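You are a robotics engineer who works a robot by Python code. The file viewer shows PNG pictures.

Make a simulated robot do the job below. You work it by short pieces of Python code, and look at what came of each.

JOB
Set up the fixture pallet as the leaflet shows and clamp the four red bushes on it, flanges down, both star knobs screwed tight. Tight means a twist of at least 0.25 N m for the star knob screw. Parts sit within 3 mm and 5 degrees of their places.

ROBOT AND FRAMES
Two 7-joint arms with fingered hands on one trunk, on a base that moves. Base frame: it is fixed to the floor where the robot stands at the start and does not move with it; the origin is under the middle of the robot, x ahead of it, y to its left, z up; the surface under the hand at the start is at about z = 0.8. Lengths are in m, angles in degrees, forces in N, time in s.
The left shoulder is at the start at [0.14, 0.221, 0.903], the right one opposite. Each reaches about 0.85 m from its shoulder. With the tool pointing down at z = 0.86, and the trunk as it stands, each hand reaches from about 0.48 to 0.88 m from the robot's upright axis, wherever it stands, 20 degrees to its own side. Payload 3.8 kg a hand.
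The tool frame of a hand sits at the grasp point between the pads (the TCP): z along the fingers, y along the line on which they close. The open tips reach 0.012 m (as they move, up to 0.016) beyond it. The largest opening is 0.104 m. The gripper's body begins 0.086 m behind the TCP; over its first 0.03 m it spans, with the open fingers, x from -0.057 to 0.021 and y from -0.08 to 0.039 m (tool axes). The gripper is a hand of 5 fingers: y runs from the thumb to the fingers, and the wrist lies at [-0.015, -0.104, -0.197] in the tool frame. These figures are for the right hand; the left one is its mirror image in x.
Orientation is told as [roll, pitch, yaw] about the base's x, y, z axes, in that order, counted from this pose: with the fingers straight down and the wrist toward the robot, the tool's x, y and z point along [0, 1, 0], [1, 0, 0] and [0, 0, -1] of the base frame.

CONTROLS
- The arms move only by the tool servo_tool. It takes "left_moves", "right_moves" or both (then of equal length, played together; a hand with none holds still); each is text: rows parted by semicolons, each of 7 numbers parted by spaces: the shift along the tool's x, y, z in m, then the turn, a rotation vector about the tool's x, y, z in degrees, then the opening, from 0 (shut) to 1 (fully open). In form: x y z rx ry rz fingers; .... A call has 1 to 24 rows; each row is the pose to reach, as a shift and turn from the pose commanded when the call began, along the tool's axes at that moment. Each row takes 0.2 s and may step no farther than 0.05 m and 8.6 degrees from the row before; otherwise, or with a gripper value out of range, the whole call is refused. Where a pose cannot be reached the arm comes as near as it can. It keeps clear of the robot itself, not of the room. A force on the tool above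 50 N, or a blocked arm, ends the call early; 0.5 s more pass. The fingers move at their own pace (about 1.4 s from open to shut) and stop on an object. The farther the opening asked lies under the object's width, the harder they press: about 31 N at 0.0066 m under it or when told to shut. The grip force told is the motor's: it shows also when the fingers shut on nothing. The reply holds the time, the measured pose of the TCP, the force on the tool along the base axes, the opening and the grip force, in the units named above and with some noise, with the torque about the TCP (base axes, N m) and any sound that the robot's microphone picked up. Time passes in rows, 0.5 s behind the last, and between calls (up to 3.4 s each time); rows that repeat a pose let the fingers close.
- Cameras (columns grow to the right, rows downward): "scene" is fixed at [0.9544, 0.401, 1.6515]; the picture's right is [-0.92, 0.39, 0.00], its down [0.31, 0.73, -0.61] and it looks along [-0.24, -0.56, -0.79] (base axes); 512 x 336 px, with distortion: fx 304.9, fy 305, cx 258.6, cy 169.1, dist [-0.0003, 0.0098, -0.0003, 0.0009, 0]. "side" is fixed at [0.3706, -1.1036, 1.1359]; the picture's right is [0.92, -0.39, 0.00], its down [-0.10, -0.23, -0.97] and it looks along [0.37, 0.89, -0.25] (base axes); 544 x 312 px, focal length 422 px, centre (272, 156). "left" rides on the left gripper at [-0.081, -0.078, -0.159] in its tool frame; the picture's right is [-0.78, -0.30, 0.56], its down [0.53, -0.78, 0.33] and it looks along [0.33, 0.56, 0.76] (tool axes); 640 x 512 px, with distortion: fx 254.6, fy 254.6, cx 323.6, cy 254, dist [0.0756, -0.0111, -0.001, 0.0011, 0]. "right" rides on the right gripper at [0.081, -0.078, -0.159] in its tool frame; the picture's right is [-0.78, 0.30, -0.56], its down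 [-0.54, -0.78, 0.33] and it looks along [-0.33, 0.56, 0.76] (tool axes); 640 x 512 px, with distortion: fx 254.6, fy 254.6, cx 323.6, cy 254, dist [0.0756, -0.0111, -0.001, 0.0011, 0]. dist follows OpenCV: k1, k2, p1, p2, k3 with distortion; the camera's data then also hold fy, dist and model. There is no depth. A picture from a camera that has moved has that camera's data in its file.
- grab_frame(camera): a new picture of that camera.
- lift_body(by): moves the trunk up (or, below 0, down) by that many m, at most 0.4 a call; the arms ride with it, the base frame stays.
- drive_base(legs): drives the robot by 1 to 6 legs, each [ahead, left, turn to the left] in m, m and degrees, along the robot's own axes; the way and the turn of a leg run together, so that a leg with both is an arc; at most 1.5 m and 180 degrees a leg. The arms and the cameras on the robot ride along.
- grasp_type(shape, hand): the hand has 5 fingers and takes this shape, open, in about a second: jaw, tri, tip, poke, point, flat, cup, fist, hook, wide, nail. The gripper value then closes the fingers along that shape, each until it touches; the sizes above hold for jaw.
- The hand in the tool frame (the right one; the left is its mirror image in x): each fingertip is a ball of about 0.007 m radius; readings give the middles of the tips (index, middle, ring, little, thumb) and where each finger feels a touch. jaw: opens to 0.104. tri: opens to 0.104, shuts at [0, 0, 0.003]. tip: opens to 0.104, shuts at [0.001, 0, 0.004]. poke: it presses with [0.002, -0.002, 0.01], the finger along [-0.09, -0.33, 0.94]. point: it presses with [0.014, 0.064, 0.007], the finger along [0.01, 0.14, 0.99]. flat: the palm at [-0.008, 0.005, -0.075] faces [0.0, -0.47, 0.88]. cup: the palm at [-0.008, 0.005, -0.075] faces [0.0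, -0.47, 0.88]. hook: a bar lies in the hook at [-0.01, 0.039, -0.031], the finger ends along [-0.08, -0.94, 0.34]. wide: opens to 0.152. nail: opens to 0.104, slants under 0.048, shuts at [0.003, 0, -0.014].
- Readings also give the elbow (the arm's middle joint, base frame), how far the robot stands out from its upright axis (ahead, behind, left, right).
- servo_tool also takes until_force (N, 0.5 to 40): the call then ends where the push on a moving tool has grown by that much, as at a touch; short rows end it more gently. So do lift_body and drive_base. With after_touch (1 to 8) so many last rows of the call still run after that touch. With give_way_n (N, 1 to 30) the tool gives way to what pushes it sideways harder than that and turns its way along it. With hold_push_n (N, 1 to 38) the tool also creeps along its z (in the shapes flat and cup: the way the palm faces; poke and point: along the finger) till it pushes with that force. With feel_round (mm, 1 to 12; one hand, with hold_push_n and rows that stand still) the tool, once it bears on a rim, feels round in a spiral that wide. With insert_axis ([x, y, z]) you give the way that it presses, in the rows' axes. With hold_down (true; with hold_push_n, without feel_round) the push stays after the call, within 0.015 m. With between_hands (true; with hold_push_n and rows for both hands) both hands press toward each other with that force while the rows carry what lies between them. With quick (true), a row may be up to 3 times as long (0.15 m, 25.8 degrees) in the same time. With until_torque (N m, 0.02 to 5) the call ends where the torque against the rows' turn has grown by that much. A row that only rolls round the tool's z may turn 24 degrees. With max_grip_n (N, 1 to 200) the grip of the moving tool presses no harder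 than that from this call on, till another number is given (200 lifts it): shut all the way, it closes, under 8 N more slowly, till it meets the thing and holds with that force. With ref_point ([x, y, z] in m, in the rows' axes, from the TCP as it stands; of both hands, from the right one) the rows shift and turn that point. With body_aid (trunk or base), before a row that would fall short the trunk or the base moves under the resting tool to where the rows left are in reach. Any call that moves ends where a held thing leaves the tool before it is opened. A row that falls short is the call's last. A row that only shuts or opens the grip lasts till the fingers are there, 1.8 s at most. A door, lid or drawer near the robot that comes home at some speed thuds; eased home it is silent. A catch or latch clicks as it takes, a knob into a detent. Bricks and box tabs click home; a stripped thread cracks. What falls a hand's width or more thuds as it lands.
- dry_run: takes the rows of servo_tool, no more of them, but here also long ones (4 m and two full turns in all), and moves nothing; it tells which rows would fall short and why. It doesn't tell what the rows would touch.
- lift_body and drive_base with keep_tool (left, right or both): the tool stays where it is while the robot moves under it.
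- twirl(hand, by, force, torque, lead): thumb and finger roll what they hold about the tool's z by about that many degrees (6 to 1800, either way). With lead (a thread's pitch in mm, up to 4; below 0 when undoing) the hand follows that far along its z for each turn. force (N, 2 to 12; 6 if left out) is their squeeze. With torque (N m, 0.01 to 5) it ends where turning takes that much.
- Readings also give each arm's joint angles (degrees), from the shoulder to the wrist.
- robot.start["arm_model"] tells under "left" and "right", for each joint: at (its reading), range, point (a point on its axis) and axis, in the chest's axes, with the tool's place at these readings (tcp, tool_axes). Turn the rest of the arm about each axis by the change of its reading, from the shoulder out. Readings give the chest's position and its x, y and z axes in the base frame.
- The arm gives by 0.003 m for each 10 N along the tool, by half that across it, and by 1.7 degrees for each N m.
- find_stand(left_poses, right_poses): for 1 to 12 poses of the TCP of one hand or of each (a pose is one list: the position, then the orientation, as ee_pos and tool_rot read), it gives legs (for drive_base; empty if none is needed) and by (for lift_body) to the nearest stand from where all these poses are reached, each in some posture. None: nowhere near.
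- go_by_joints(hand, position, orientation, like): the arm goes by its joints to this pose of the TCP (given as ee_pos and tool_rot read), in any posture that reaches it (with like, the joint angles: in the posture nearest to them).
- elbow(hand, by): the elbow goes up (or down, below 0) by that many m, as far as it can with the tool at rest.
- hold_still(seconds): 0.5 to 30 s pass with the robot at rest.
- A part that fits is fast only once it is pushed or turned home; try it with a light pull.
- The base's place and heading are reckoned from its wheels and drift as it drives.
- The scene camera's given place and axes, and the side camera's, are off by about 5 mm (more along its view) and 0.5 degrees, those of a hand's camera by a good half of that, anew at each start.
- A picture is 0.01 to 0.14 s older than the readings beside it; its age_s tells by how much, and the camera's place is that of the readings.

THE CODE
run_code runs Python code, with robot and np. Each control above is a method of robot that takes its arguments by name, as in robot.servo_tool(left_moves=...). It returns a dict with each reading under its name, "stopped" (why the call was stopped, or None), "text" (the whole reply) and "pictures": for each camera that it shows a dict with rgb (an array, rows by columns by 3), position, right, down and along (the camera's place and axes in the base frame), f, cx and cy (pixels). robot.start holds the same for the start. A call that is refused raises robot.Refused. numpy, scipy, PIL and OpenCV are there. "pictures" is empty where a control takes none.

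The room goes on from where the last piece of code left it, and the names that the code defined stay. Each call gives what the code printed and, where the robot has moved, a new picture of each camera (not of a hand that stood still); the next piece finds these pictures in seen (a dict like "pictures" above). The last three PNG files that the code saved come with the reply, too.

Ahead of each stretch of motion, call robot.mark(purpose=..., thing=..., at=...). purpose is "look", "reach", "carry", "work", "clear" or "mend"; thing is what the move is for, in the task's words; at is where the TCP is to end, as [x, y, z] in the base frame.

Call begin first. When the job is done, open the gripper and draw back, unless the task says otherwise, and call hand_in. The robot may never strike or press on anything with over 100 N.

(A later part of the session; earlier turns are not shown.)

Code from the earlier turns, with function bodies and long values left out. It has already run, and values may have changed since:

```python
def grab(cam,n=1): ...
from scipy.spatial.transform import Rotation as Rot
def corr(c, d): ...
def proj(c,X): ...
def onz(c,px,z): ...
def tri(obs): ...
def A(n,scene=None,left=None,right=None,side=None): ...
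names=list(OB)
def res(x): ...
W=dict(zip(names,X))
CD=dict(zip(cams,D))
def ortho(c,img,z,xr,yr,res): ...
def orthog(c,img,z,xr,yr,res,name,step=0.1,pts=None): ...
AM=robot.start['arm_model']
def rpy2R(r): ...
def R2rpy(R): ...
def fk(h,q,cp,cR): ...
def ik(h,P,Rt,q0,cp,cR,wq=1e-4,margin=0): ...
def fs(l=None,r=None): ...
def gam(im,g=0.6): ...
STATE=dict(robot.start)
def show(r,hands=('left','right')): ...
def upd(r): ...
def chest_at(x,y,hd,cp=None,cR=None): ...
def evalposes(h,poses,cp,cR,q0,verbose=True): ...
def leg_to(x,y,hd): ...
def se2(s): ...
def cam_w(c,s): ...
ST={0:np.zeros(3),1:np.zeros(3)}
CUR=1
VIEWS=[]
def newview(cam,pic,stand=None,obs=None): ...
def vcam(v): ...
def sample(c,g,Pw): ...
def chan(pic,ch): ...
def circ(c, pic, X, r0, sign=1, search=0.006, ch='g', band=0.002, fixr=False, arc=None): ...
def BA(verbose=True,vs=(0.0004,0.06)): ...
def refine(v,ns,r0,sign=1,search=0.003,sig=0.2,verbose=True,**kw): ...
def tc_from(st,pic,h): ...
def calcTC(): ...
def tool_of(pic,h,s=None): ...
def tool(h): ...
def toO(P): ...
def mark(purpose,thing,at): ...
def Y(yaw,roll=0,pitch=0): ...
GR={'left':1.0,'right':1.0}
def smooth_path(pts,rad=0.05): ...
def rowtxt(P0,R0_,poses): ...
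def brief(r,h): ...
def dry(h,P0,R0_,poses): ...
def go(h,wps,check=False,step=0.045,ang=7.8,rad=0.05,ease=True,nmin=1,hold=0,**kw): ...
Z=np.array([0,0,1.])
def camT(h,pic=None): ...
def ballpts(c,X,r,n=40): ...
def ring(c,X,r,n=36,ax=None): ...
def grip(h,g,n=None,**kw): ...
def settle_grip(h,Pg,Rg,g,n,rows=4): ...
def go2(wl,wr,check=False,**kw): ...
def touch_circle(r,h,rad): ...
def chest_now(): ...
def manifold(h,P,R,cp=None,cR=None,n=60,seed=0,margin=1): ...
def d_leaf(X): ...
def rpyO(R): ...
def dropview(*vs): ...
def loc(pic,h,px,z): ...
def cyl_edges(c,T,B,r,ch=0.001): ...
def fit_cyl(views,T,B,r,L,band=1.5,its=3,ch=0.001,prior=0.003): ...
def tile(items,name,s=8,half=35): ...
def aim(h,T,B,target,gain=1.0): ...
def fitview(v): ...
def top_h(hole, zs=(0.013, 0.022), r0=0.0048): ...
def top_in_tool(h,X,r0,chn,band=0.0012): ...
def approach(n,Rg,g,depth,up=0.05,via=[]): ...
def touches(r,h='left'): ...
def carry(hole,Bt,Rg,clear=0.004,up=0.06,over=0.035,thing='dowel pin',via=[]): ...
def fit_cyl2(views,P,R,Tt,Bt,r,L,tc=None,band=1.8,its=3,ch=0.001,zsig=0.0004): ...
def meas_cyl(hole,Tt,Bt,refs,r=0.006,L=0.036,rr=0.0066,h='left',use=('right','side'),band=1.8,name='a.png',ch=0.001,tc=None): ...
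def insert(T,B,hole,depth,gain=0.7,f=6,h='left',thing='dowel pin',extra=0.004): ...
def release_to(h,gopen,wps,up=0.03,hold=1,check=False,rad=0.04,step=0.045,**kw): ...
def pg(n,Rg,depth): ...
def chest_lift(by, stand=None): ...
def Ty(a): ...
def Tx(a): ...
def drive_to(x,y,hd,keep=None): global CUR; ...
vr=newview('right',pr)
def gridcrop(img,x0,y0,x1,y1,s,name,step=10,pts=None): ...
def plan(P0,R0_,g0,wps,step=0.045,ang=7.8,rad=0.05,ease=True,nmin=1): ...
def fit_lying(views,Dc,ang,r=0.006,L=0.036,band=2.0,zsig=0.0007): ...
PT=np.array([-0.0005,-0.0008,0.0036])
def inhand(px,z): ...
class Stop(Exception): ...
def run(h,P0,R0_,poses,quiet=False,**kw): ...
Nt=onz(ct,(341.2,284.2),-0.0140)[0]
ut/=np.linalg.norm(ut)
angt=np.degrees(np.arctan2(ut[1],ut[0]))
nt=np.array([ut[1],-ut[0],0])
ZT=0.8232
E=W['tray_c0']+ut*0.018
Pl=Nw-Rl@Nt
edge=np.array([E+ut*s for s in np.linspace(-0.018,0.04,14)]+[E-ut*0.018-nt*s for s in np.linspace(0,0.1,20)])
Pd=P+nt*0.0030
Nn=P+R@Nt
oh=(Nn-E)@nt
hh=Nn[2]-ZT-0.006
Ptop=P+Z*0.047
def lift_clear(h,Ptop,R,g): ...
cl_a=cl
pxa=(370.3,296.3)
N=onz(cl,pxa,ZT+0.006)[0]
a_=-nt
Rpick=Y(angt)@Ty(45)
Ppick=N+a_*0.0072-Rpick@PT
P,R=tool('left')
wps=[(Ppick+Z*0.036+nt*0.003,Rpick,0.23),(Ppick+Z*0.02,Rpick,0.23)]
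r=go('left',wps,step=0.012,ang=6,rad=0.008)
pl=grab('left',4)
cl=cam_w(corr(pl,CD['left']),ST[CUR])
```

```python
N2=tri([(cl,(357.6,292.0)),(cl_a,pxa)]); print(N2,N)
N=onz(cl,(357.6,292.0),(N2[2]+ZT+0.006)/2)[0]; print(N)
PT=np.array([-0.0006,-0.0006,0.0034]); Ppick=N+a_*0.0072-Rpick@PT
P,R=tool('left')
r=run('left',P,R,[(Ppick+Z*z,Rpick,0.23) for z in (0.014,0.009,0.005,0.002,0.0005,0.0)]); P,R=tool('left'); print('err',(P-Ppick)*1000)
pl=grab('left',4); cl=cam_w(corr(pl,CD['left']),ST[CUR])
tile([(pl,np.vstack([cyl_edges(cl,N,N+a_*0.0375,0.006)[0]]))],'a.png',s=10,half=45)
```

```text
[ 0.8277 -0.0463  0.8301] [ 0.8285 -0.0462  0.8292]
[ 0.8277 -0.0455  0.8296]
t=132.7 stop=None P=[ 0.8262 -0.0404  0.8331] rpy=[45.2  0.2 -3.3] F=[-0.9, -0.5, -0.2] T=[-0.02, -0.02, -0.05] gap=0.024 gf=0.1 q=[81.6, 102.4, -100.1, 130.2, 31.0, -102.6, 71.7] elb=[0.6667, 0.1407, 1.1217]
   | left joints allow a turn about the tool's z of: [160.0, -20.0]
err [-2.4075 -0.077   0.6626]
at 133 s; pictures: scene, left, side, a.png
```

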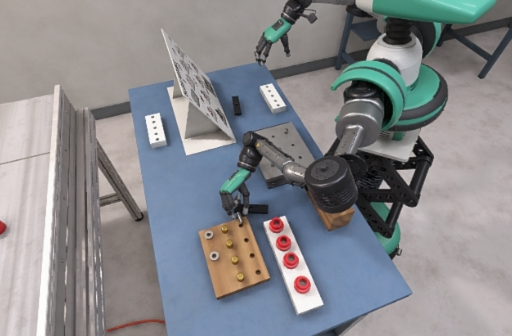

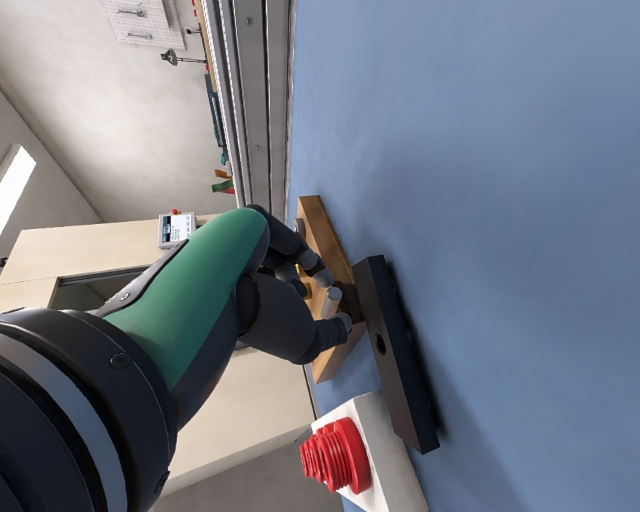

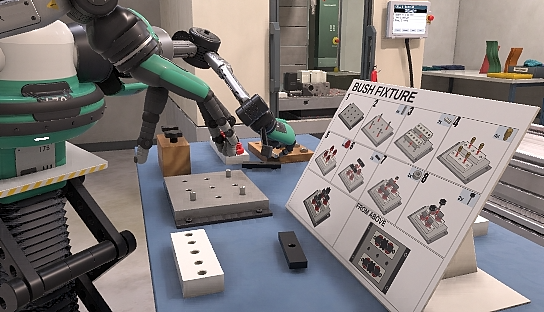

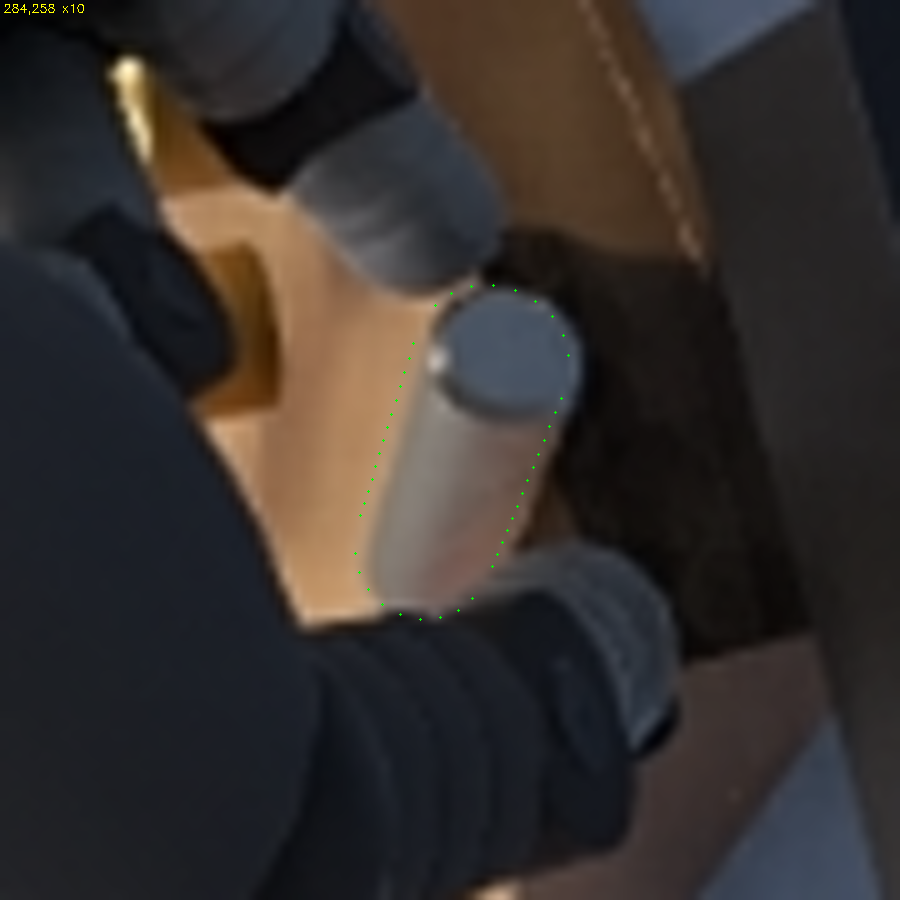

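```python
P,R=tool('left'); Pt=P+np.array([0.0018,0,-0.0019])
r=run('left',P,R,[(Pt,R,0.23)]); P2,R=tool('left'); print('moved',(P2-P)*1000)
pl=grab('left',4); gridcrop(pl['rgb'],300,265,365,330,12,'a.png',pts=np.vstack([proj(camT('left'),PT+np.array([0,y,0])) for y in np.linspace(-0.012,0.012,9)]+[cyl_edges(camT('left'),PT-np.array([.707,0,.707])*0.0072,PT+np.array([.707,0,.707])*0.0303,0.006)[0]]))
```

```text
t=133.3 stop=None P=[ 0.8268 -0.0424  0.8306] rpy=[45.1  0.1 -3.3] F=[-0.6, -0.2, 0.5] T=[0.01, -0.02, -0.02] gap=0.024 gf=0.1 q=[81.4, 101.9, -100.3, 129.7, 30.9, -102.4, 72.0] elb=[0.6653, 0.1387, 1.124]
   | left joints allow a turn about the tool's z of: [160.0, -20.0]
moved [ 0.6239 -1.944  -2.568 ]
at 133 s; pictures: scene, side, a.png
```

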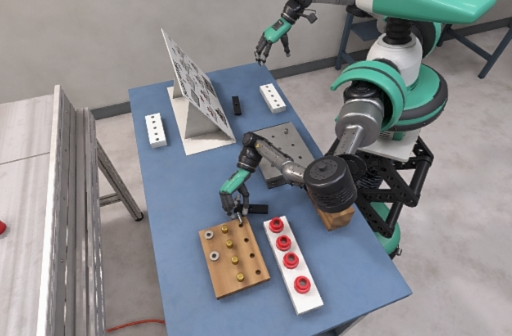

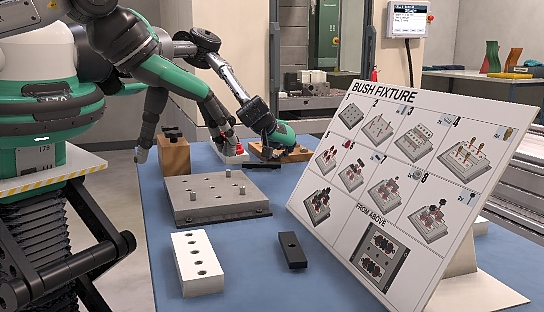

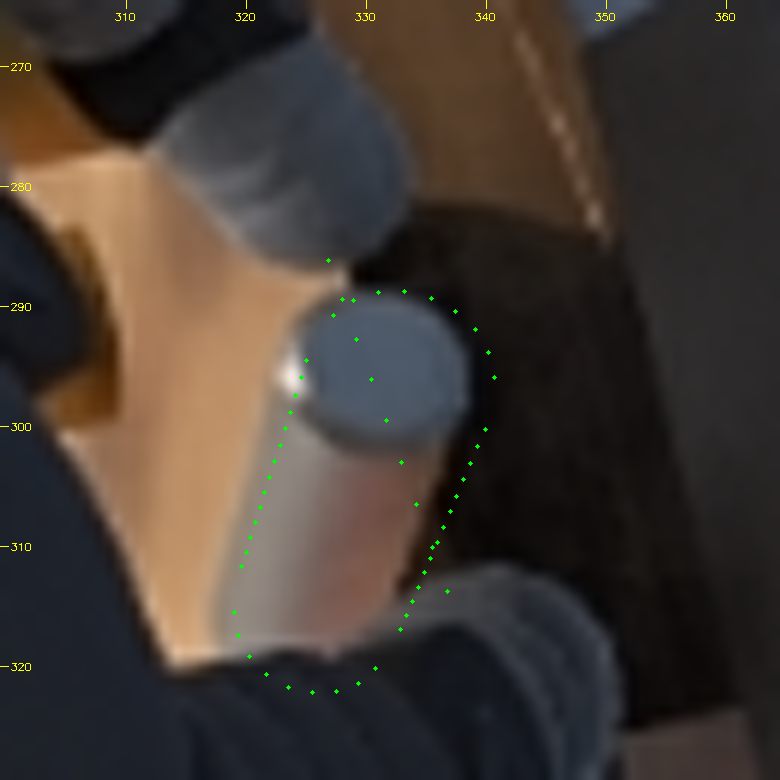

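```python
P,R=tool('left'); Pt=P+np.array([0.0003,0.0016,0.0009])
r=run('left',P,R,[(Pt,R,0.23)]); P2,R=tool('left'); print('moved',(P2-P)*1000)
pl=grab('left',4); gridcrop(pl['rgb'],300,265,365,330,12,'a.png',pts=np.vstack([proj(camT('left'),PT+np.array([0,y,0])) for y in np.linspace(-0.012,0.012,9)]+[cyl_edges(camT('left'),PT-np.array([.707,0,.707])*0.0072,PT+np.array([.707,0,.707])*0.0303,0.006)[0]]))
```

```text
t=133.9 stop=None P=[ 0.8297 -0.0404  0.8322] rpy=[45.2  0.1 -3.3] F=[0.9, -0.5, 0.0] T=[-0.02, 0.01, -0.01] gap=0.024 gf=0.0 q=[81.4, 102.2, -100.2, 129.7, 30.9, -102.2, 71.7] elb=[0.6653, 0.1451, 1.121]
   | left joints allow a turn about the tool's z of: [160.0, -20.0]
moved [2.8645 1.9615 1.664 ]
at 134 s; pictures: scene, side, a.png
```

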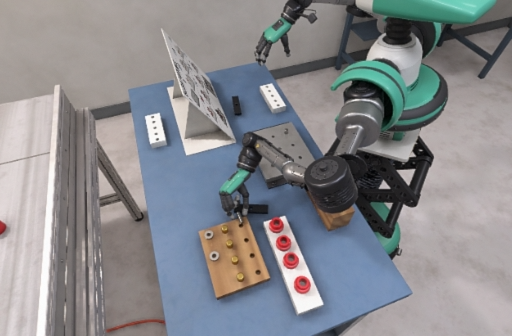

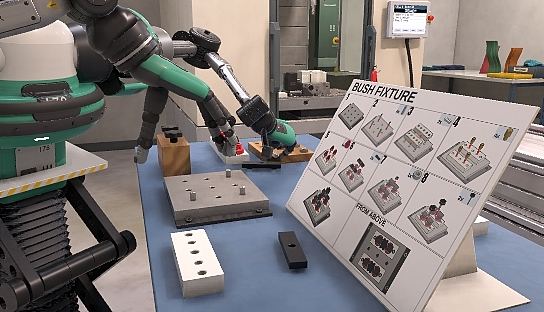

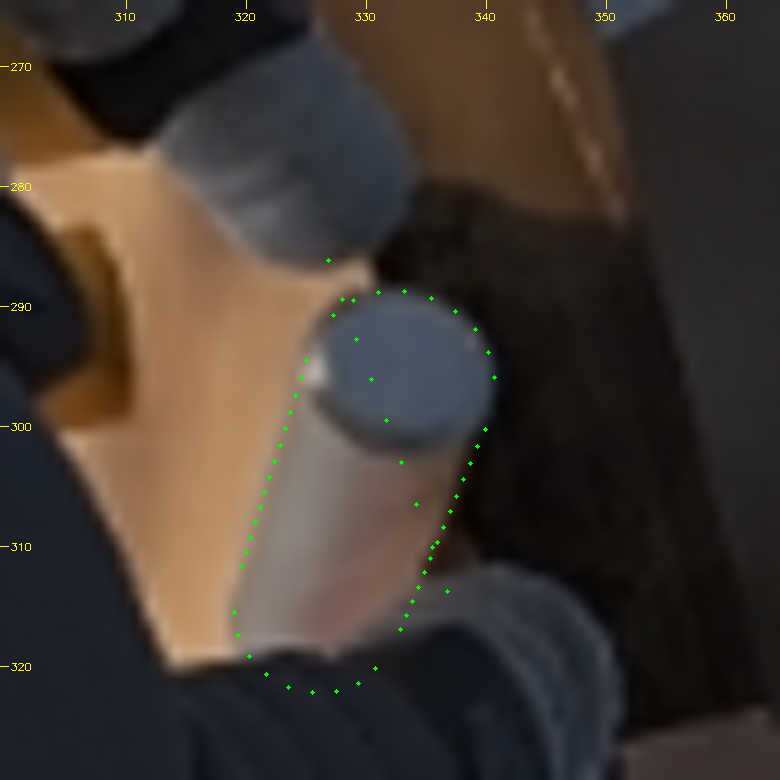

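```python
P,R=tool('left')
r=run('left',P,R,[(P,R,0.0)]*4,max_grip_n=6); print(r['left_fingertips'])
assert r['left_gripper_force']>3.5 and len(touches(r))==2
r=run('left',P,R,[(P+Z*z,R,0) for z in (0.002,0.006,0.010)]); print(r['left_fingertips'])
pl=grab('left',4); gridcrop(pl['rgb'],300,265,365,330,12,'a.png',pts=cyl_edges(camT('left'),PT-np.array([.707,0,.707])*0.0072,PT+np.array([.707,0,.707])*0.0303,0.006)[0])
```

```text
t=136.0 stop=None P=[ 0.8297 -0.0405  0.8321] rpy=[45.2  0.1 -3.3] F=[0.6, -0.4, 0.1] T=[0.01, -0.01, 0.03] gap=0.0066 gf=6.2 q=[81.4, 102.2, -100.2, 129.7, 30.9, -102.2, 71.7] elb=[0.6653, 0.1451, 1.121]
   | left_mean force: [-0.01, -0.18, 0.19]
   | left_touch: [[0.0006, 0.0024, 0.0034], -, -, -, [-0.0004, -0.0077, 0.0024]]
   | right_mean force: [-0.07, 0.12, 0.02]
   | left joints allow a turn about the tool's z of: [160.0, -20.0]
[[-0.0008, 0.0079, 0.0033], [0.0085, -0.0025, -0.0558], [0.0248, -0.0062, -0.0636], [0.0375, -0.0064, -0.069], [0.0001, -0.0139, 0.0023]]
t=137.1 stop=None P=[ 0.8282 -0.0394  0.842 ] rpy=[45.2  0.2 -3.3] F=[1.0, 0.1, -0.3] T=[-0.02, 0.04, 0.0] gap=0.0066 gf=5.6 q=[82.0, 103.4, -98.8, 130.7, 31.6, -102.9, 70.2] elb=[0.6635, 0.1442, 1.1248]
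   | left_touch: [[-0.0001, 0.003, 0.003], -, -, -, [0.0, -0.0085, 0.002]]
   | left joints allow a turn about the tool's z of: [160.0, -20.0]
[[-0.0008, 0.0079, 0.0033], [0.0078, -0.0018, -0.0593], [0.0253, -0.0043, -0.0653], [0.0371, -0.0049, -0.07], [0.0001, -0.0139, 0.0023]]
at 137 s; pictures: scene, left, side, a.png
```

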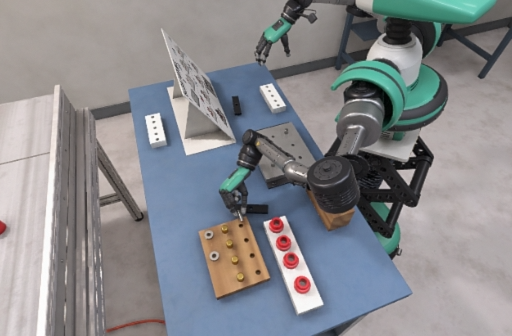

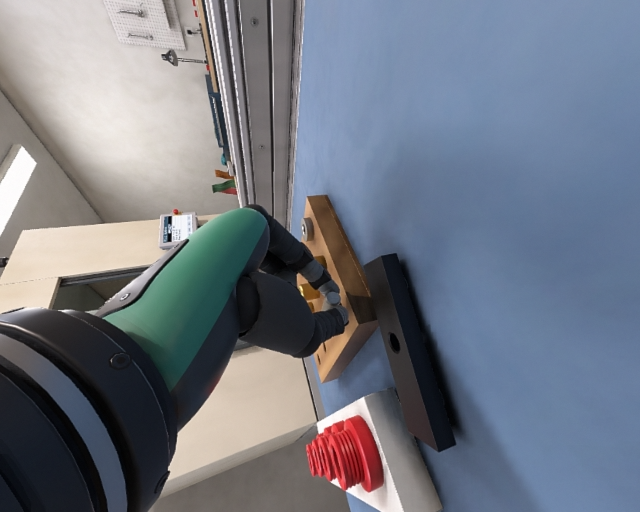

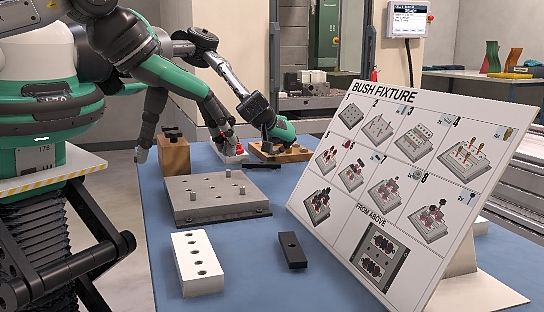

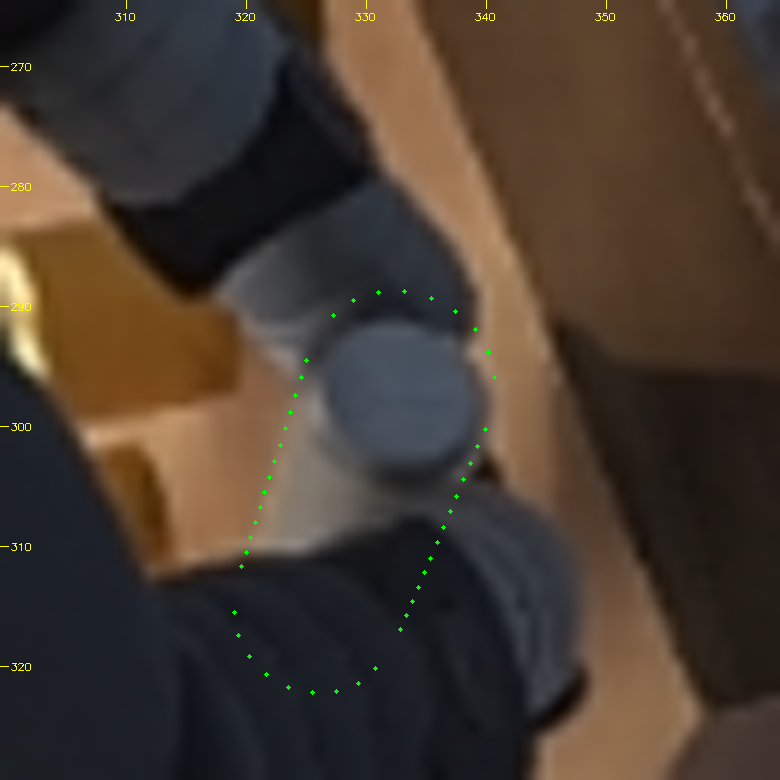

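```python
print(tool('left'), tool('right'), GR)
```

```text
(array([ 0.8282, -0.0394,  0.842 ]), array([[ 0.043 ,  0.9983,  0.0384],
       [ 0.7036, -0.0575,  0.7083],
       [ 0.7093, -0.0034, -0.7049]])) (array([ 0.4818, -0.5287,  0.9897]), array([[-0.0784,  0.9969,  0.0022],
       [ 0.9969,  0.0784,  0.0006],
       [ 0.0004,  0.0023, -1.    ]])) {'left': 0, 'right': 1.0}
at 137 s; pictures: none, as the robot has not moved
```

```python
from PIL import Image
ps={c:grab(c,2) for c in ['scene','side','left','right']}
im=Image.new('RGB',(1280,512+340))
im.paste(Image.fromarray(ps['left']['rgb']),(0,0)); im.paste(Image.fromarray(ps['right']['rgb']),(640,0))
im.paste(Image.fromarray(ps['scene']['rgb']),(0,512)); im.paste(Image.fromarray(ps['side']['rgb']),(640,512)); im.save('all.png')
```

```text
at 137 s; pictures: all.png
```

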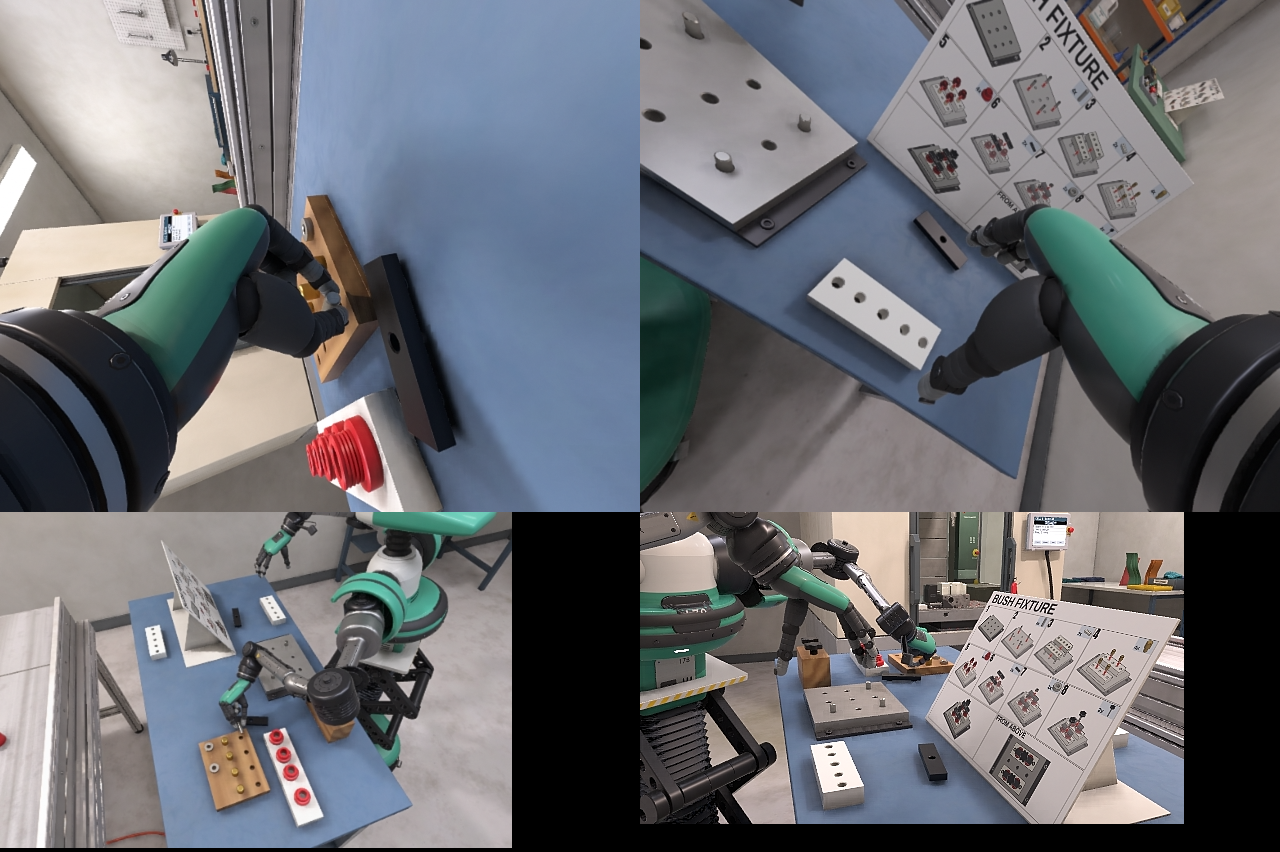

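```python
print(STATE['left_fingertips'], STATE.get('left_joints'), [k for k in STATE.keys()])
P0,R0=tool('left')
PCd=np.array([0,-0.0028,0.0027]); AXd=np.array([0.7071,0,0.7071])
Bt=PCd+AXd*0.0305; Tt=PCd-AXd*0.007
for yaw in [-100,-115,-130]:
    Rg=Y(yaw)@Ty(-45)
    print(yaw,np.degrees(Rot.from_matrix(Rg@R0.T).magnitude()), np.round(Rot.from_matrix(Rg@R0.T).as_rotvec(),2))
```

```text
[[-0.0008, 0.0079, 0.0033], [0.0078, -0.0018, -0.0593], [0.0253, -0.0043, -0.0653], [0.0371, -0.0049, -0.07], [0.0001, -0.0139, 0.0023]] None ['stopped', 'text', 'time_s', 'left_ee_pos', 'left_tool_rot', 'left_force', 'left_ft_torque', 'left_finger_gap', 'left_gripper_force', 'left_shape', 'left_fingertips', 'left_joint angles', 'left_elbow', 'right_ee_pos', 'right_tool_rot', 'right_force', 'right_ft_torque', 'right_finger_gap', 'right_gripper_force', 'right_shape', 'right_fingertips', 'right_joint angles', 'right_elbow', 'trunk travel left (down, up)', 'robot x, y, heading', 'stands out', 'chest position', 'chest axes', 'pictures', 'arm_model', "left joints allow a turn about the tool's z of", 'left_touch', 'heard', 'stopped in row 8 (left hand)', 'left_mean force', 'right_mean force', 'stopped in row 4 (left hand)', 'stopped in row 7 (left hand)', 'stopped in row 6 (left hand)', 'stopped in row 5 (left hand)', 'stopped in row 3 (left hand)']
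-100 106.99385839178254 [-0.53  0.71 -1.64]
-115 120.32928141801122 [-0.45  0.81 -1.88]
-130 133.88678327212256 [-0.36  0.9  -2.13]
at 137 s; pictures: none, as the robot has not moved
```

```python
def track(h,poses,q0=None,verbose=True,cpR=None):
    cp,cR=cpR if cpR is not None else chest_now(); q=np.array(STATE[h+'_joint angles'] if q0 is None else q0,float); out=[]
    for P,R,g in poses:
        q,e=ik(h,P,R,q,cp,cR,wq=2e-3,margin=2); _,_,pts,_=fk(h,q,cp,cR); out.append((q.copy(),e,pts))
        if verbose: print(np.round(P,3),np.round(q).astype(int),'e %.4f'%e,'d %.2f'%np.linalg.norm(pts[5]-pts[1]),'elbow',np.round(pts[3],2),'wrist',np.round(pts[5],2))
    return out
print(AM['left']['range'])
from scipy.spatial.transform import Slerp
def mix(Ra,Rb,t): return Slerp([0,1],Rot.from_matrix(np.array([Ra,Rb])))(t).as_matrix()
Rg=Y(-112)@Ty(-45)
hole=W['h00']; Ph=hole+Z*0.006-Rg@Bt; print(Ph)
wps=[(P0+np.array([0,-0.004,0.03]),R0,0),(np.array([0.79,-0.10,0.895]),mix(R0,Rg,0.45),0),(np.array([0.68,-0.14,0.90]),mix(R0,Rg,0.9),0),(Ph+Z*0.03,Rg,0),(Ph,Rg,0)]
poses=go('left',wps,check=True,rad=0.035,step=0.038)
o=track('left',poses)
```

```text
[[-66.0, 170.0], [-23.0, 147.0], [-147.0, 147.0], [2.0, 144.0], [-164.0, 164.0], [-115.0, 115.0], [-172.0, 172.0]]
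[ 0.5254 -0.1603  0.8576]
22 rows; left hand would fall short: row 7, 8, 9, 10, 11, 12, 13, 16, 17, 18, 19, 20, 21, 22 (row 7: joint 4 at its end (1 is at the shoulder); short by 0.01 m and 8.0 degrees; the last pose is in reach with the trunk moved by 0.15 m; with body_aid the robot looks for a place from which the rows are in reach)
left fingertips at the last pose, as now bent (base frame): [[0.524, -0.159, 0.853], [0.536, -0.154, 0.916], [0.552, -0.159, 0.923], [0.563, -0.163, 0.927], [0.534, -0.139, 0.854]]
[ 0.827 -0.043  0.86 ] [  83  104  -97  132   33 -105   68] e 0.0000 d 0.31 elbow [0.66 0.14 1.13] wrist [ 0.72 -0.17  1.01]
[ 0.821 -0.054  0.874] [  85  106  -95  135   34 -103   63] e 0.0000 d 0.29 elbow [0.65 0.15 1.13] wrist [ 0.71 -0.16  1.03]
[ 0.816 -0.061  0.878] [ 85 110 -93 139  35 -97  57] e 0.0000 d 0.28 elbow [0.64 0.16 1.13] wrist [ 0.7  -0.15  1.04]
[ 0.812 -0.068  0.882] [ 86 115 -92 141  37 -91  50] e 0.0000 d 0.26 elbow [0.62 0.17 1.14] wrist [ 0.69 -0.14  1.06]
[ 0.807 -0.075  0.885] [ 87 118 -91 142  41 -84  43] e 0.0034 d 0.26 elbow [0.61 0.18 1.14] wrist [ 0.69 -0.13  1.07]
[ 0.801 -0.082  0.888] [ 89 121 -90 142  47 -78  34] e 0.0075 d 0.26 elbow [0.6  0.19 1.14] wrist [ 0.7  -0.12  1.08]
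[ 0.795 -0.089  0.89 ] [ 91 124 -90 142  53 -72  25] e 0.0094 d 0.26 elbow [0.58 0.2  1.14] wrist [ 0.7  -0.1   1.09]
[ 0.788 -0.095  0.892] [ 92 127 -89 142  59 -67  15] e 0.0089 d 0.26 elbow [0.57 0.21 1.14] wrist [ 0.7  -0.09  1.1 ]
[ 0.775 -0.104  0.895] [ 94 129 -89 142  67 -63   5] e 0.0100 d 0.26 elbow [0.56 0.21 1.13] wrist [ 0.7  -0.08  1.1 ]
[ 0.76  -0.111  0.896] [ 96 131 -90 142  75 -61  -6] e 0.0108 d 0.26 elbow [0.55 0.21 1.13] wrist [ 0.71 -0.07  1.11]
[ 0.744 -0.117  0.897] [ 99 133 -91 142  83 -61 -16] e 0.0105 d 0.26 elbow [0.54 0.22 1.12] wrist [ 0.71 -0.06  1.11]
[ 0.728 -0.122  0.898] [101 135 -92 142  90 -62 -26] e 0.0089 d 0.26 elbow [0.53 0.22 1.11] wrist [ 0.71 -0.06  1.11]
[ 0.712 -0.128  0.899] [104 136 -94 142  96 -63 -34] e 0.0065 d 0.26 elbow [0.52 0.22 1.1 ] wrist [ 0.71 -0.05  1.11]
[ 0.696 -0.134  0.899] [106 136 -95 142 102 -65 -42] e 0.0036 d 0.26 elbow [0.52 0.22 1.1 ] wrist [ 0.71 -0.05  1.11]
[ 0.68  -0.138  0.899] [107 136 -97 142 107 -67 -48] e 0.0005 d 0.26 elbow [0.52 0.22 1.09] wrist [ 0.71 -0.05  1.1 ]
[ 0.644 -0.145  0.897] [ 110  136 -100  142  110  -71  -50] e 0.0189 d 0.26 elbow [0.53 0.22 1.08] wrist [ 0.71 -0.06  1.1 ]
[ 0.607 -0.15   0.894] [ 115  135 -106  142  112  -74  -52] e 0.0381 d 0.26 elbow [0.53 0.21 1.06] wrist [ 0.7  -0.06  1.08]
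[ 0.57  -0.154  0.891] [ 121  136 -113  142  112  -78  -52] e 0.0571 d 0.26 elbow [0.53 0.21 1.04] wrist [ 0.7  -0.07  1.07]
[ 0.54  -0.158  0.886] [ 127  137 -121  142  111  -81  -53] e 0.0712 d 0.26 elbow [0.53 0.2  1.02] wrist [ 0.7  -0.08  1.05]
[ 0.526 -0.16   0.873] [ 131  140 -128  142  106  -83  -54] e 0.0764 d 0.26 elbow [0.52 0.19 0.99] wrist [ 0.69 -0.08  1.03]
[ 0.525 -0.16   0.861] [ 134  145 -131  142  102  -86  -55] e 0.0742 d 0.26 elbow [0.5  0.19 0.97] wrist [ 0.68 -0.08  1.02]
[ 0.525 -0.16   0.858] [ 134  145 -132  142  101  -85  -56] e 0.0732 d 0.26 elbow [0.5  0.19 0.97] wrist [ 0.68 -0.08  1.01]
at 137 s; pictures: scene, side
```

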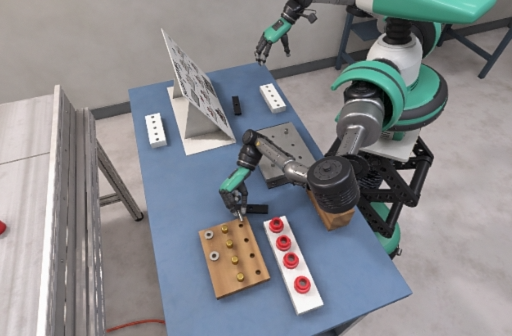

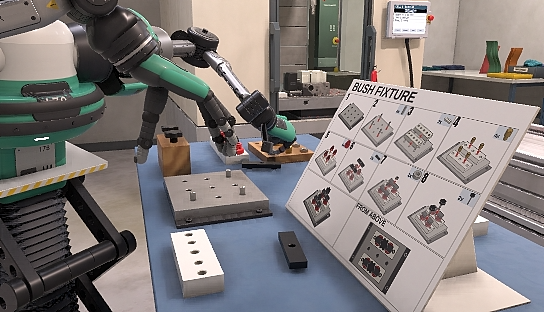

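```python
print(Ty(-45)); print(Y(-112)); print(Rg); print(Rg@AXd, Bt, W['h00'], Z, Rg@Bt); print(R0@AXd)
```

```text
[[ 0.7071 -0.     -0.7071]
 [ 0.      1.     -0.    ]
 [ 0.7071  0.      0.7071]]
[[ 0.6362 -0.4273  0.6423]
 [-0.3034 -0.9041 -0.3009]
 [ 0.7093 -0.0034 -0.7049]]
[[ 0.9041 -0.4273  0.0043]
 [-0.4273 -0.9041  0.0018]
 [ 0.0031 -0.0034 -1.    ]]
[ 0.6423 -0.3009 -0.7049] [ 0.0216 -0.0028  0.0243] [ 0.5462 -0.1669  0.8275] [0. 0. 1.] [ 0.0208 -0.0066 -0.0242]
[0.0575 0.9983 0.0031]
at 137 s; pictures: none, as the robot has not moved
```

```python
R0=np.array([[0,1,0],[1,0,0],[0,0,-1.]]).T
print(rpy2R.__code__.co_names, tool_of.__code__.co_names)
print(Y(-112)); print(tool('left'))
import types
gl=set()
for k,v in list(globals().items()):
    if isinstance(v,types.FunctionType):
        def names(c):
            s=set(c.co_names)
            for x in c.co_consts:
                if isinstance(x,types.CodeType): s|=names(x)
            return s
        gl|=names(v.__code__)
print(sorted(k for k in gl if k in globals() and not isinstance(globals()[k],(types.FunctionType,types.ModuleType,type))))
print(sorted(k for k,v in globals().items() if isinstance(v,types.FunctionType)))
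```

```text
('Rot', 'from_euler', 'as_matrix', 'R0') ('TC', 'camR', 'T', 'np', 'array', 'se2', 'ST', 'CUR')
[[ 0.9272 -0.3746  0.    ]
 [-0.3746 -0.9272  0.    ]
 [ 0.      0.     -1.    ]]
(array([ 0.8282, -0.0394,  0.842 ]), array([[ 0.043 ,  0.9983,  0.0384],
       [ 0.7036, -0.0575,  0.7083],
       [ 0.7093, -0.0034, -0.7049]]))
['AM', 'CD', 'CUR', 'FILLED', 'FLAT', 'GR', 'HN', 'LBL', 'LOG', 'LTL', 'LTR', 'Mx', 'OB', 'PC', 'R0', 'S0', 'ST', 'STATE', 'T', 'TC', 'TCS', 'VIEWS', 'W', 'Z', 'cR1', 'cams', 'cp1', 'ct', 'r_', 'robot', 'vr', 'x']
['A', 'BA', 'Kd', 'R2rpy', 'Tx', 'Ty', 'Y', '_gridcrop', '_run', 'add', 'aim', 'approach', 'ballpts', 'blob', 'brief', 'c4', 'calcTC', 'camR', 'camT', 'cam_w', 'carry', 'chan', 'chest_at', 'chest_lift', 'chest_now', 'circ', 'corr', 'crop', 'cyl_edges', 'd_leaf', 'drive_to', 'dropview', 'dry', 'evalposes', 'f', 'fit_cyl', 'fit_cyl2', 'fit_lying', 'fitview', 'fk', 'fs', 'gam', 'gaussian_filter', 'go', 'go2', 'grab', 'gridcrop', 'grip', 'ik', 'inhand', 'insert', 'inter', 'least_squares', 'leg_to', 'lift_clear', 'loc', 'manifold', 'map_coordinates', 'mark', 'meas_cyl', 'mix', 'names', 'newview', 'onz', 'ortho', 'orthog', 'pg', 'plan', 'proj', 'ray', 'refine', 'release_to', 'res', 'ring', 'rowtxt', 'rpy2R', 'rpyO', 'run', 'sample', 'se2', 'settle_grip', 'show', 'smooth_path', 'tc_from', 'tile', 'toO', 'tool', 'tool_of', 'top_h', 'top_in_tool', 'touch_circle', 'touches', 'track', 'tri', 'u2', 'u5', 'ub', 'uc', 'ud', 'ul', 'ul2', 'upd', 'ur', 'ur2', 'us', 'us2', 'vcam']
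at 137 s; pictures: none, as the robot has not moved
```

```python
Pa,Ra=tool('left')
for yaw in [-105,-115]:
    Rg=Y(yaw)@Ty(-45)
    hole=W['h00']; Ph=hole+Z*0.006-Rg@Bt; print(Ph, Rg@AXd)
    wps=[(Pa+np.array([0,-0.004,0.022]),Ra,0),(np.array([0.81,-0.12,0.875]),mix(Ra,Rg,0.45),0),(np.array([0.72,-0.15,0.885]),mix(Ra,Rg,0.85),0),(Ph+Z*0.028,Rg,0),(Ph,Rg,0)]
    poses=go('left',wps,check=True,rad=0.03,step=0.038)
    o=track('left',poses)
```

```text
[ 0.5473 -0.1701  0.8659] [-0.  0. -1.]
23 rows; every row is in reach
left fingertips at the last pose, as now bent (base frame): [[0.545, -0.168, 0.863], [0.596, -0.171, 0.902], [0.613, -0.174, 0.894], [0.625, -0.175, 0.889], [0.551, -0.148, 0.863]]
[ 0.827 -0.046  0.858] [  83  103  -97  132   33 -105   68] e 0.0000 d 0.31 elbow [0.66 0.13 1.12] wrist [ 0.72 -0.17  1.01]
[ 0.825 -0.057  0.865] [  85  106  -95  133   37 -101   63] e 0.0000 d 0.30 elbow [0.66 0.14 1.13] wrist [ 0.72 -0.16  1.03]
[ 0.823 -0.066  0.867] [ 87 109 -93 134  42 -95  57] e 0.0000 d 0.30 elbow [0.64 0.15 1.13] wrist [ 0.72 -0.15  1.05]
[ 0.821 -0.075  0.869] [ 89 112 -92 134  47 -89  50] e 0.0000 d 0.30 elbow [0.63 0.16 1.13] wrist [ 0.73 -0.14  1.06]
[ 0.819 -0.084  0.87 ] [ 91 114 -91 133  53 -84  43] e 0.0000 d 0.30 elbow [0.63 0.17 1.13] wrist [ 0.74 -0.13  1.07]
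[ 0.816 -0.093  0.871] [ 92 115 -91 131  60 -80  36] e 0.0000 d 0.31 elbow [0.62 0.17 1.13] wrist [ 0.75 -0.12  1.08]
[ 0.813 -0.102  0.872] [ 94 116 -91 129  67 -76  28] e 0.0000 d 0.32 elbow [0.62 0.18 1.13] wrist [ 0.76 -0.12  1.09]
[ 0.809 -0.11   0.874] [ 96 116 -91 126  75 -74  20] e 0.0000 d 0.33 elbow [0.62 0.18 1.12] wrist [ 0.78 -0.11  1.1 ]
[ 0.802 -0.118  0.875] [ 97 116 -91 124  82 -72  12] e 0.0000 d 0.35 elbow [0.61 0.18 1.12] wrist [ 0.79 -0.1   1.1 ]
[ 0.791 -0.125  0.877] [ 99 116 -92 122  90 -72   5] e 0.0000 d 0.36 elbow [0.61 0.18 1.12] wrist [ 0.8  -0.09  1.1 ]
[ 0.778 -0.131  0.879] [100 116 -94 120  97 -72  -2] e 0.0000 d 0.36 elbow [0.61 0.18 1.11] wrist [ 0.81 -0.09  1.1 ]
[ 0.765 -0.135  0.88 ] [102 116 -96 118 104 -73  -9] e 0.0000 d 0.37 elbow [0.62 0.18 1.11] wrist [ 0.82 -0.08  1.09]
[ 0.752 -0.139  0.881] [103 115 -98 116 111 -74 -16] e 0.0000 d 0.38 elbow [0.62 0.18 1.11] wrist [ 0.83 -0.08  1.08]
[ 0.739 -0.143  0.883] [ 104  114 -100  113  117  -76  -22] e 0.0000 d 0.39 elbow [0.62 0.17 1.11] wrist [ 0.83 -0.08  1.07]
[ 0.726 -0.147  0.884] [ 105  113 -103  111  123  -78  -28] e 0.0000 d 0.40 elbow [0.63 0.17 1.1 ] wrist [ 0.84 -0.08  1.06]
[ 0.701 -0.152  0.886] [ 105  113 -105  113  127  -79  -31] e 0.0000 d 0.39 elbow [0.63 0.17 1.1 ] wrist [ 0.83 -0.08  1.05]
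[ 0.665 -0.156  0.888] [ 105  115 -106  118  129  -77  -31] e 0.0000 d 0.37 elbow [0.62 0.18 1.1 ] wrist [ 0.81 -0.09  1.05]
[ 0.629 -0.161  0.89 ] [ 105  117 -108  124  130  -76  -32] e 0.0000 d 0.35 elbow [0.61 0.18 1.1 ] wrist [ 0.78 -0.09  1.04]
[ 0.593 -0.165  0.892] [ 105  118 -110  129  132  -74  -32] e 0.0000 d 0.32 elbow [0.6  0.19 1.1 ] wrist [ 0.75 -0.1   1.03]
[ 0.564 -0.168  0.892] [ 104  119 -112  133  133  -73  -33] e 0.0000 d 0.31 elbow [0.6  0.19 1.1 ] wrist [ 0.73 -0.11  1.02]
[ 0.548 -0.17   0.88 ] [ 103  119 -115  134  132  -70  -35] e 0.0000 d 0.30 elbow [0.6  0.19 1.1 ] wrist [ 0.72 -0.11  1.01]
[ 0.547 -0.17   0.87 ] [ 103  118 -116  133  131  -68  -36] e 0.0000 d 0.30 elbow [0.6  0.18 1.1 ] wrist [ 0.72 -0.11  1.  ]
[ 0.547 -0.17   0.866] [ 103  118 -117  133  131  -68  -37] e 0.0000 d 0.30 elbow [0.61 0.18 1.1 ] wrist [ 0.72 -0.11  0.99]
[ 0.5467 -0.1703  0.8659] [-0.  0. -1.]
23 rows; every row is in reach
left fingertips at the last pose, as now bent (base frame): [[0.543, -0.168, 0.863], [0.594, -0.179, 0.902], [0.61, -0.185, 0.894], [0.621, -0.188, 0.889], [0.553, -0.148, 0.863]]
[ 0.827 -0.047  0.859] [  83  103  -97  132   33 -105   68] e 0.0000 d 0.31 elbow [0.66 0.13 1.12] wrist [ 0.72 -0.17  1.01]
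[ 0.825 -0.057  0.865] [  85  106  -95  133   37 -101   62] e 0.0000 d 0.30 elbow [0.66 0.14 1.13] wrist [ 0.72 -0.16  1.03]
[ 0.823 -0.066  0.867] [ 87 109 -93 134  42 -95  55] e 0.0000 d 0.30 elbow [0.64 0.15 1.13] wrist [ 0.72 -0.15  1.05]
[ 0.821 -0.075  0.869] [ 89 111 -92 133  47 -89  48] e 0.0000 d 0.30 elbow [0.64 0.16 1.13] wrist [ 0.73 -0.15  1.06]
[ 0.819 -0.084  0.87 ] [ 91 113 -91 132  54 -84  41] e 0.0000 d 0.31 elbow [0.63 0.17 1.13] wrist [ 0.74 -0.14  1.07]
[ 0.816 -0.093  0.871] [ 92 114 -90 130  61 -80  33] e 0.0000 d 0.32 elbow [0.62 0.17 1.13] wrist [ 0.75 -0.13  1.08]
[ 0.814 -0.101  0.872] [ 94 114 -90 128  68 -77  25] e 0.0000 d 0.33 elbow [0.62 0.17 1.13] wrist [ 0.77 -0.12  1.09]
[ 0.809 -0.109  0.874] [ 95 114 -90 125  76 -75  16] e 0.0000 d 0.34 elbow [0.62 0.17 1.12] wrist [ 0.78 -0.11  1.1 ]
[ 0.803 -0.117  0.875] [ 97 114 -91 122  83 -74   8] e 0.0000 d 0.35 elbow [0.62 0.17 1.12] wrist [ 0.8  -0.11  1.1 ]
[ 0.792 -0.125  0.877] [ 98 114 -92 120  91 -74   1] e 0.0000 d 0.36 elbow [0.63 0.17 1.12] wrist [ 0.81 -0.1   1.1 ]
[ 0.78  -0.13   0.878] [ 99 113 -93 118  98 -75  -6] e 0.0000 d 0.37 elbow [0.63 0.17 1.12] wrist [ 0.82 -0.1   1.1 ]
[ 0.767 -0.134  0.88 ] [100 113 -94 116 105 -76 -13] e 0.0000 d 0.38 elbow [0.63 0.17 1.11] wrist [ 0.83 -0.1   1.09]
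[ 0.754 -0.139  0.881] [101 112 -96 113 111 -78 -20] e 0.0000 d 0.39 elbow [0.63 0.16 1.11] wrist [ 0.83 -0.09  1.09]
[ 0.741 -0.143  0.883] [102 110 -98 111 117 -80 -26] e 0.0000 d 0.40 elbow [0.64 0.16 1.11] wrist [ 0.84 -0.1   1.08]
[ 0.728 -0.146  0.884] [ 102  108 -100  109  123  -82  -32] e 0.0000 d 0.41 elbow [0.65 0.15 1.11] wrist [ 0.85 -0.1   1.06]
[ 0.707 -0.151  0.886] [ 102  108 -102  109  128  -83  -36] e 0.0000 d 0.41 elbow [0.65 0.15 1.11] wrist [ 0.85 -0.11  1.05]
[ 0.669 -0.156  0.888] [ 102  109 -104  115  130  -82  -36] e 0.0000 d 0.38 elbow [0.64 0.16 1.11] wrist [ 0.82 -0.11  1.05]
[ 0.632 -0.16   0.89 ] [ 102  111 -105  120  132  -80  -36] e 0.0000 d 0.36 elbow [0.64 0.16 1.11] wrist [ 0.79 -0.12  1.04]
[ 0.594 -0.165  0.891] [ 101  111 -107  126  133  -78  -37] e 0.0000 d 0.34 elbow [0.63 0.16 1.11] wrist [ 0.76 -0.13  1.03]
[ 0.564 -0.168  0.892] [ 101  111 -109  130  134  -76  -38] e 0.0000 d 0.32 elbow [0.63 0.16 1.11] wrist [ 0.74 -0.14  1.02]
[ 0.548 -0.17   0.881] [ 100  111 -111  131  134  -73  -39] e 0.0000 d 0.31 elbow [0.64 0.16 1.11] wrist [ 0.73 -0.14  1.01]
[ 0.547 -0.17   0.87 ] [  99  110 -113  131  133  -72  -40] e 0.0000 d 0.31 elbow [0.64 0.16 1.11] wrist [ 0.73 -0.14  1.  ]
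[ 0.547 -0.17   0.866] [  99  109 -113  130  133  -71  -41] e 0.0000 d 0.32 elbow [0.64 0.16 1.11] wrist [ 0.73 -0.14  0.99]
at 137 s; pictures: scene, side
```

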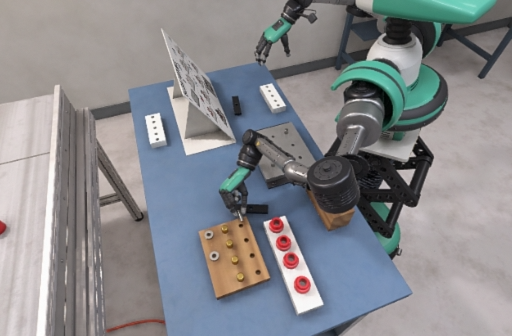

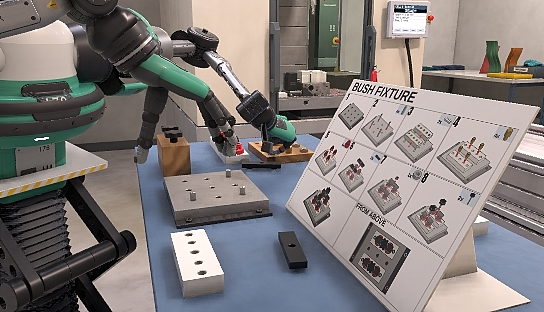

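```python
Rg=Y(-112)@Ty(-45)
hole=W['h00']; Ph=hole+Z*0.007-Rg@Bt
wps=[(Pa+np.array([0,-0.004,0.022]),Ra,0),(np.array([0.81,-0.12,0.878]),mix(Ra,Rg,0.45),0),(np.array([0.72,-0.145,0.895]),mix(Ra,Rg,0.85),0),(Ph+Z*0.03,Rg,0),(Ph,Rg,0)]
mark('carry','dowel pin',Ph)
r=go('left',wps,rad=0.03,step=0.036,ang=7.5)
print(tool('left'), Ph); touches(r,'left')
```

```text
t=142.4 stop=None P=[ 0.5476 -0.1699  0.8654] rpy=[ -45.    -0.2 -112. ] F=[-0.5, -0.3, -1.3] T=[0.0, 0.01, 0.0] gap=0.0066 gf=5.6 q=[99.3, 112.2, -113.6, 131.4, 132.9, -70.1, -40.3] elb=[0.6275, 0.1752, 1.1038]
   | left_touch: [[-0.0001, 0.0026, 0.0029], -, -, -, [-0.0001, -0.0079, 0.0015]]
   | left joints allow a turn about the tool's z of: [160.0, -30.0]
(array([ 0.5476, -0.1699,  0.8654]), array([[ 0.6547, -0.374 , -0.6569],
       [-0.2665, -0.9274,  0.2623],
       [-0.7073,  0.0033, -0.7069]])) [ 0.5469 -0.1702  0.8669]
at 142 s; pictures: scene, left, side
```

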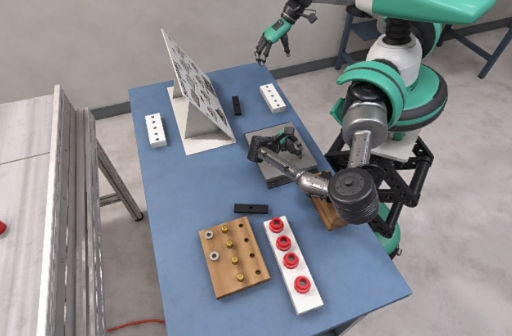

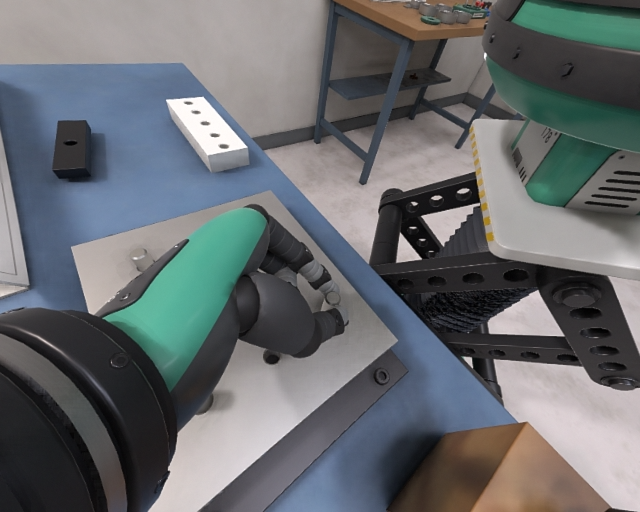

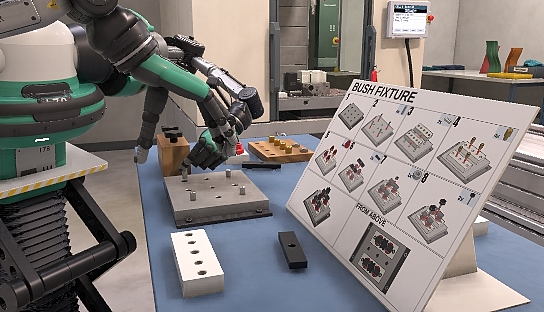

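```python
Pa,Ra=tool('left')
pl=grab('left',4); pr=grab('right',4); psd=grab('side',4); psc=grab('scene',4)
cl=cam_w(corr(pl,CD['left']),ST[CUR])
Tw=Pa+Ra@Tt; Bw=Pa+Ra@Bt; print(Tw,Bw,W['h00'])
views=[(cl,pl),(vcam(vr),pr),(vcam(VIEWS[1]),psd),(vcam(VIEWS[0]),psc)]
for c,p in views: print(proj(c,np.array([Tw,Bw,W['h00']])))
tile([(p,np.vstack([cyl_edges(c,Tw,Bw,0.006)[0],ring(c,W['h00'],0.0066)])) for c,p in views[:2]],'a.png',s=8,half=40)
tile([(p,np.vstack([cyl_edges(c,Tw,Bw,0.006)[0],ring(c,W['h00'],0.0066)[::3]])) for c,p in views[2:]],'b.png',s=14,half=22)
```

```text
[ 0.5469 -0.1666  0.8705] [ 0.5468 -0.1667  0.833 ] [ 0.5462 -0.1669  0.8275]
[[333.1321 297.9037]
 [325.285  318.8938]
 [324.7291 320.923 ]]
[[-99.0882   3.8176]
 [-70.9944  49.6308]
 [-67.9345  55.9838]]
[[183.3493 162.7056]
 [184.1937 178.3279]
 [184.0429 180.6866]]
[[301.1396 149.3054]
 [299.9509 156.3323]
 [299.921  157.2406]]
at 142 s; pictures: a.png, b.png
```

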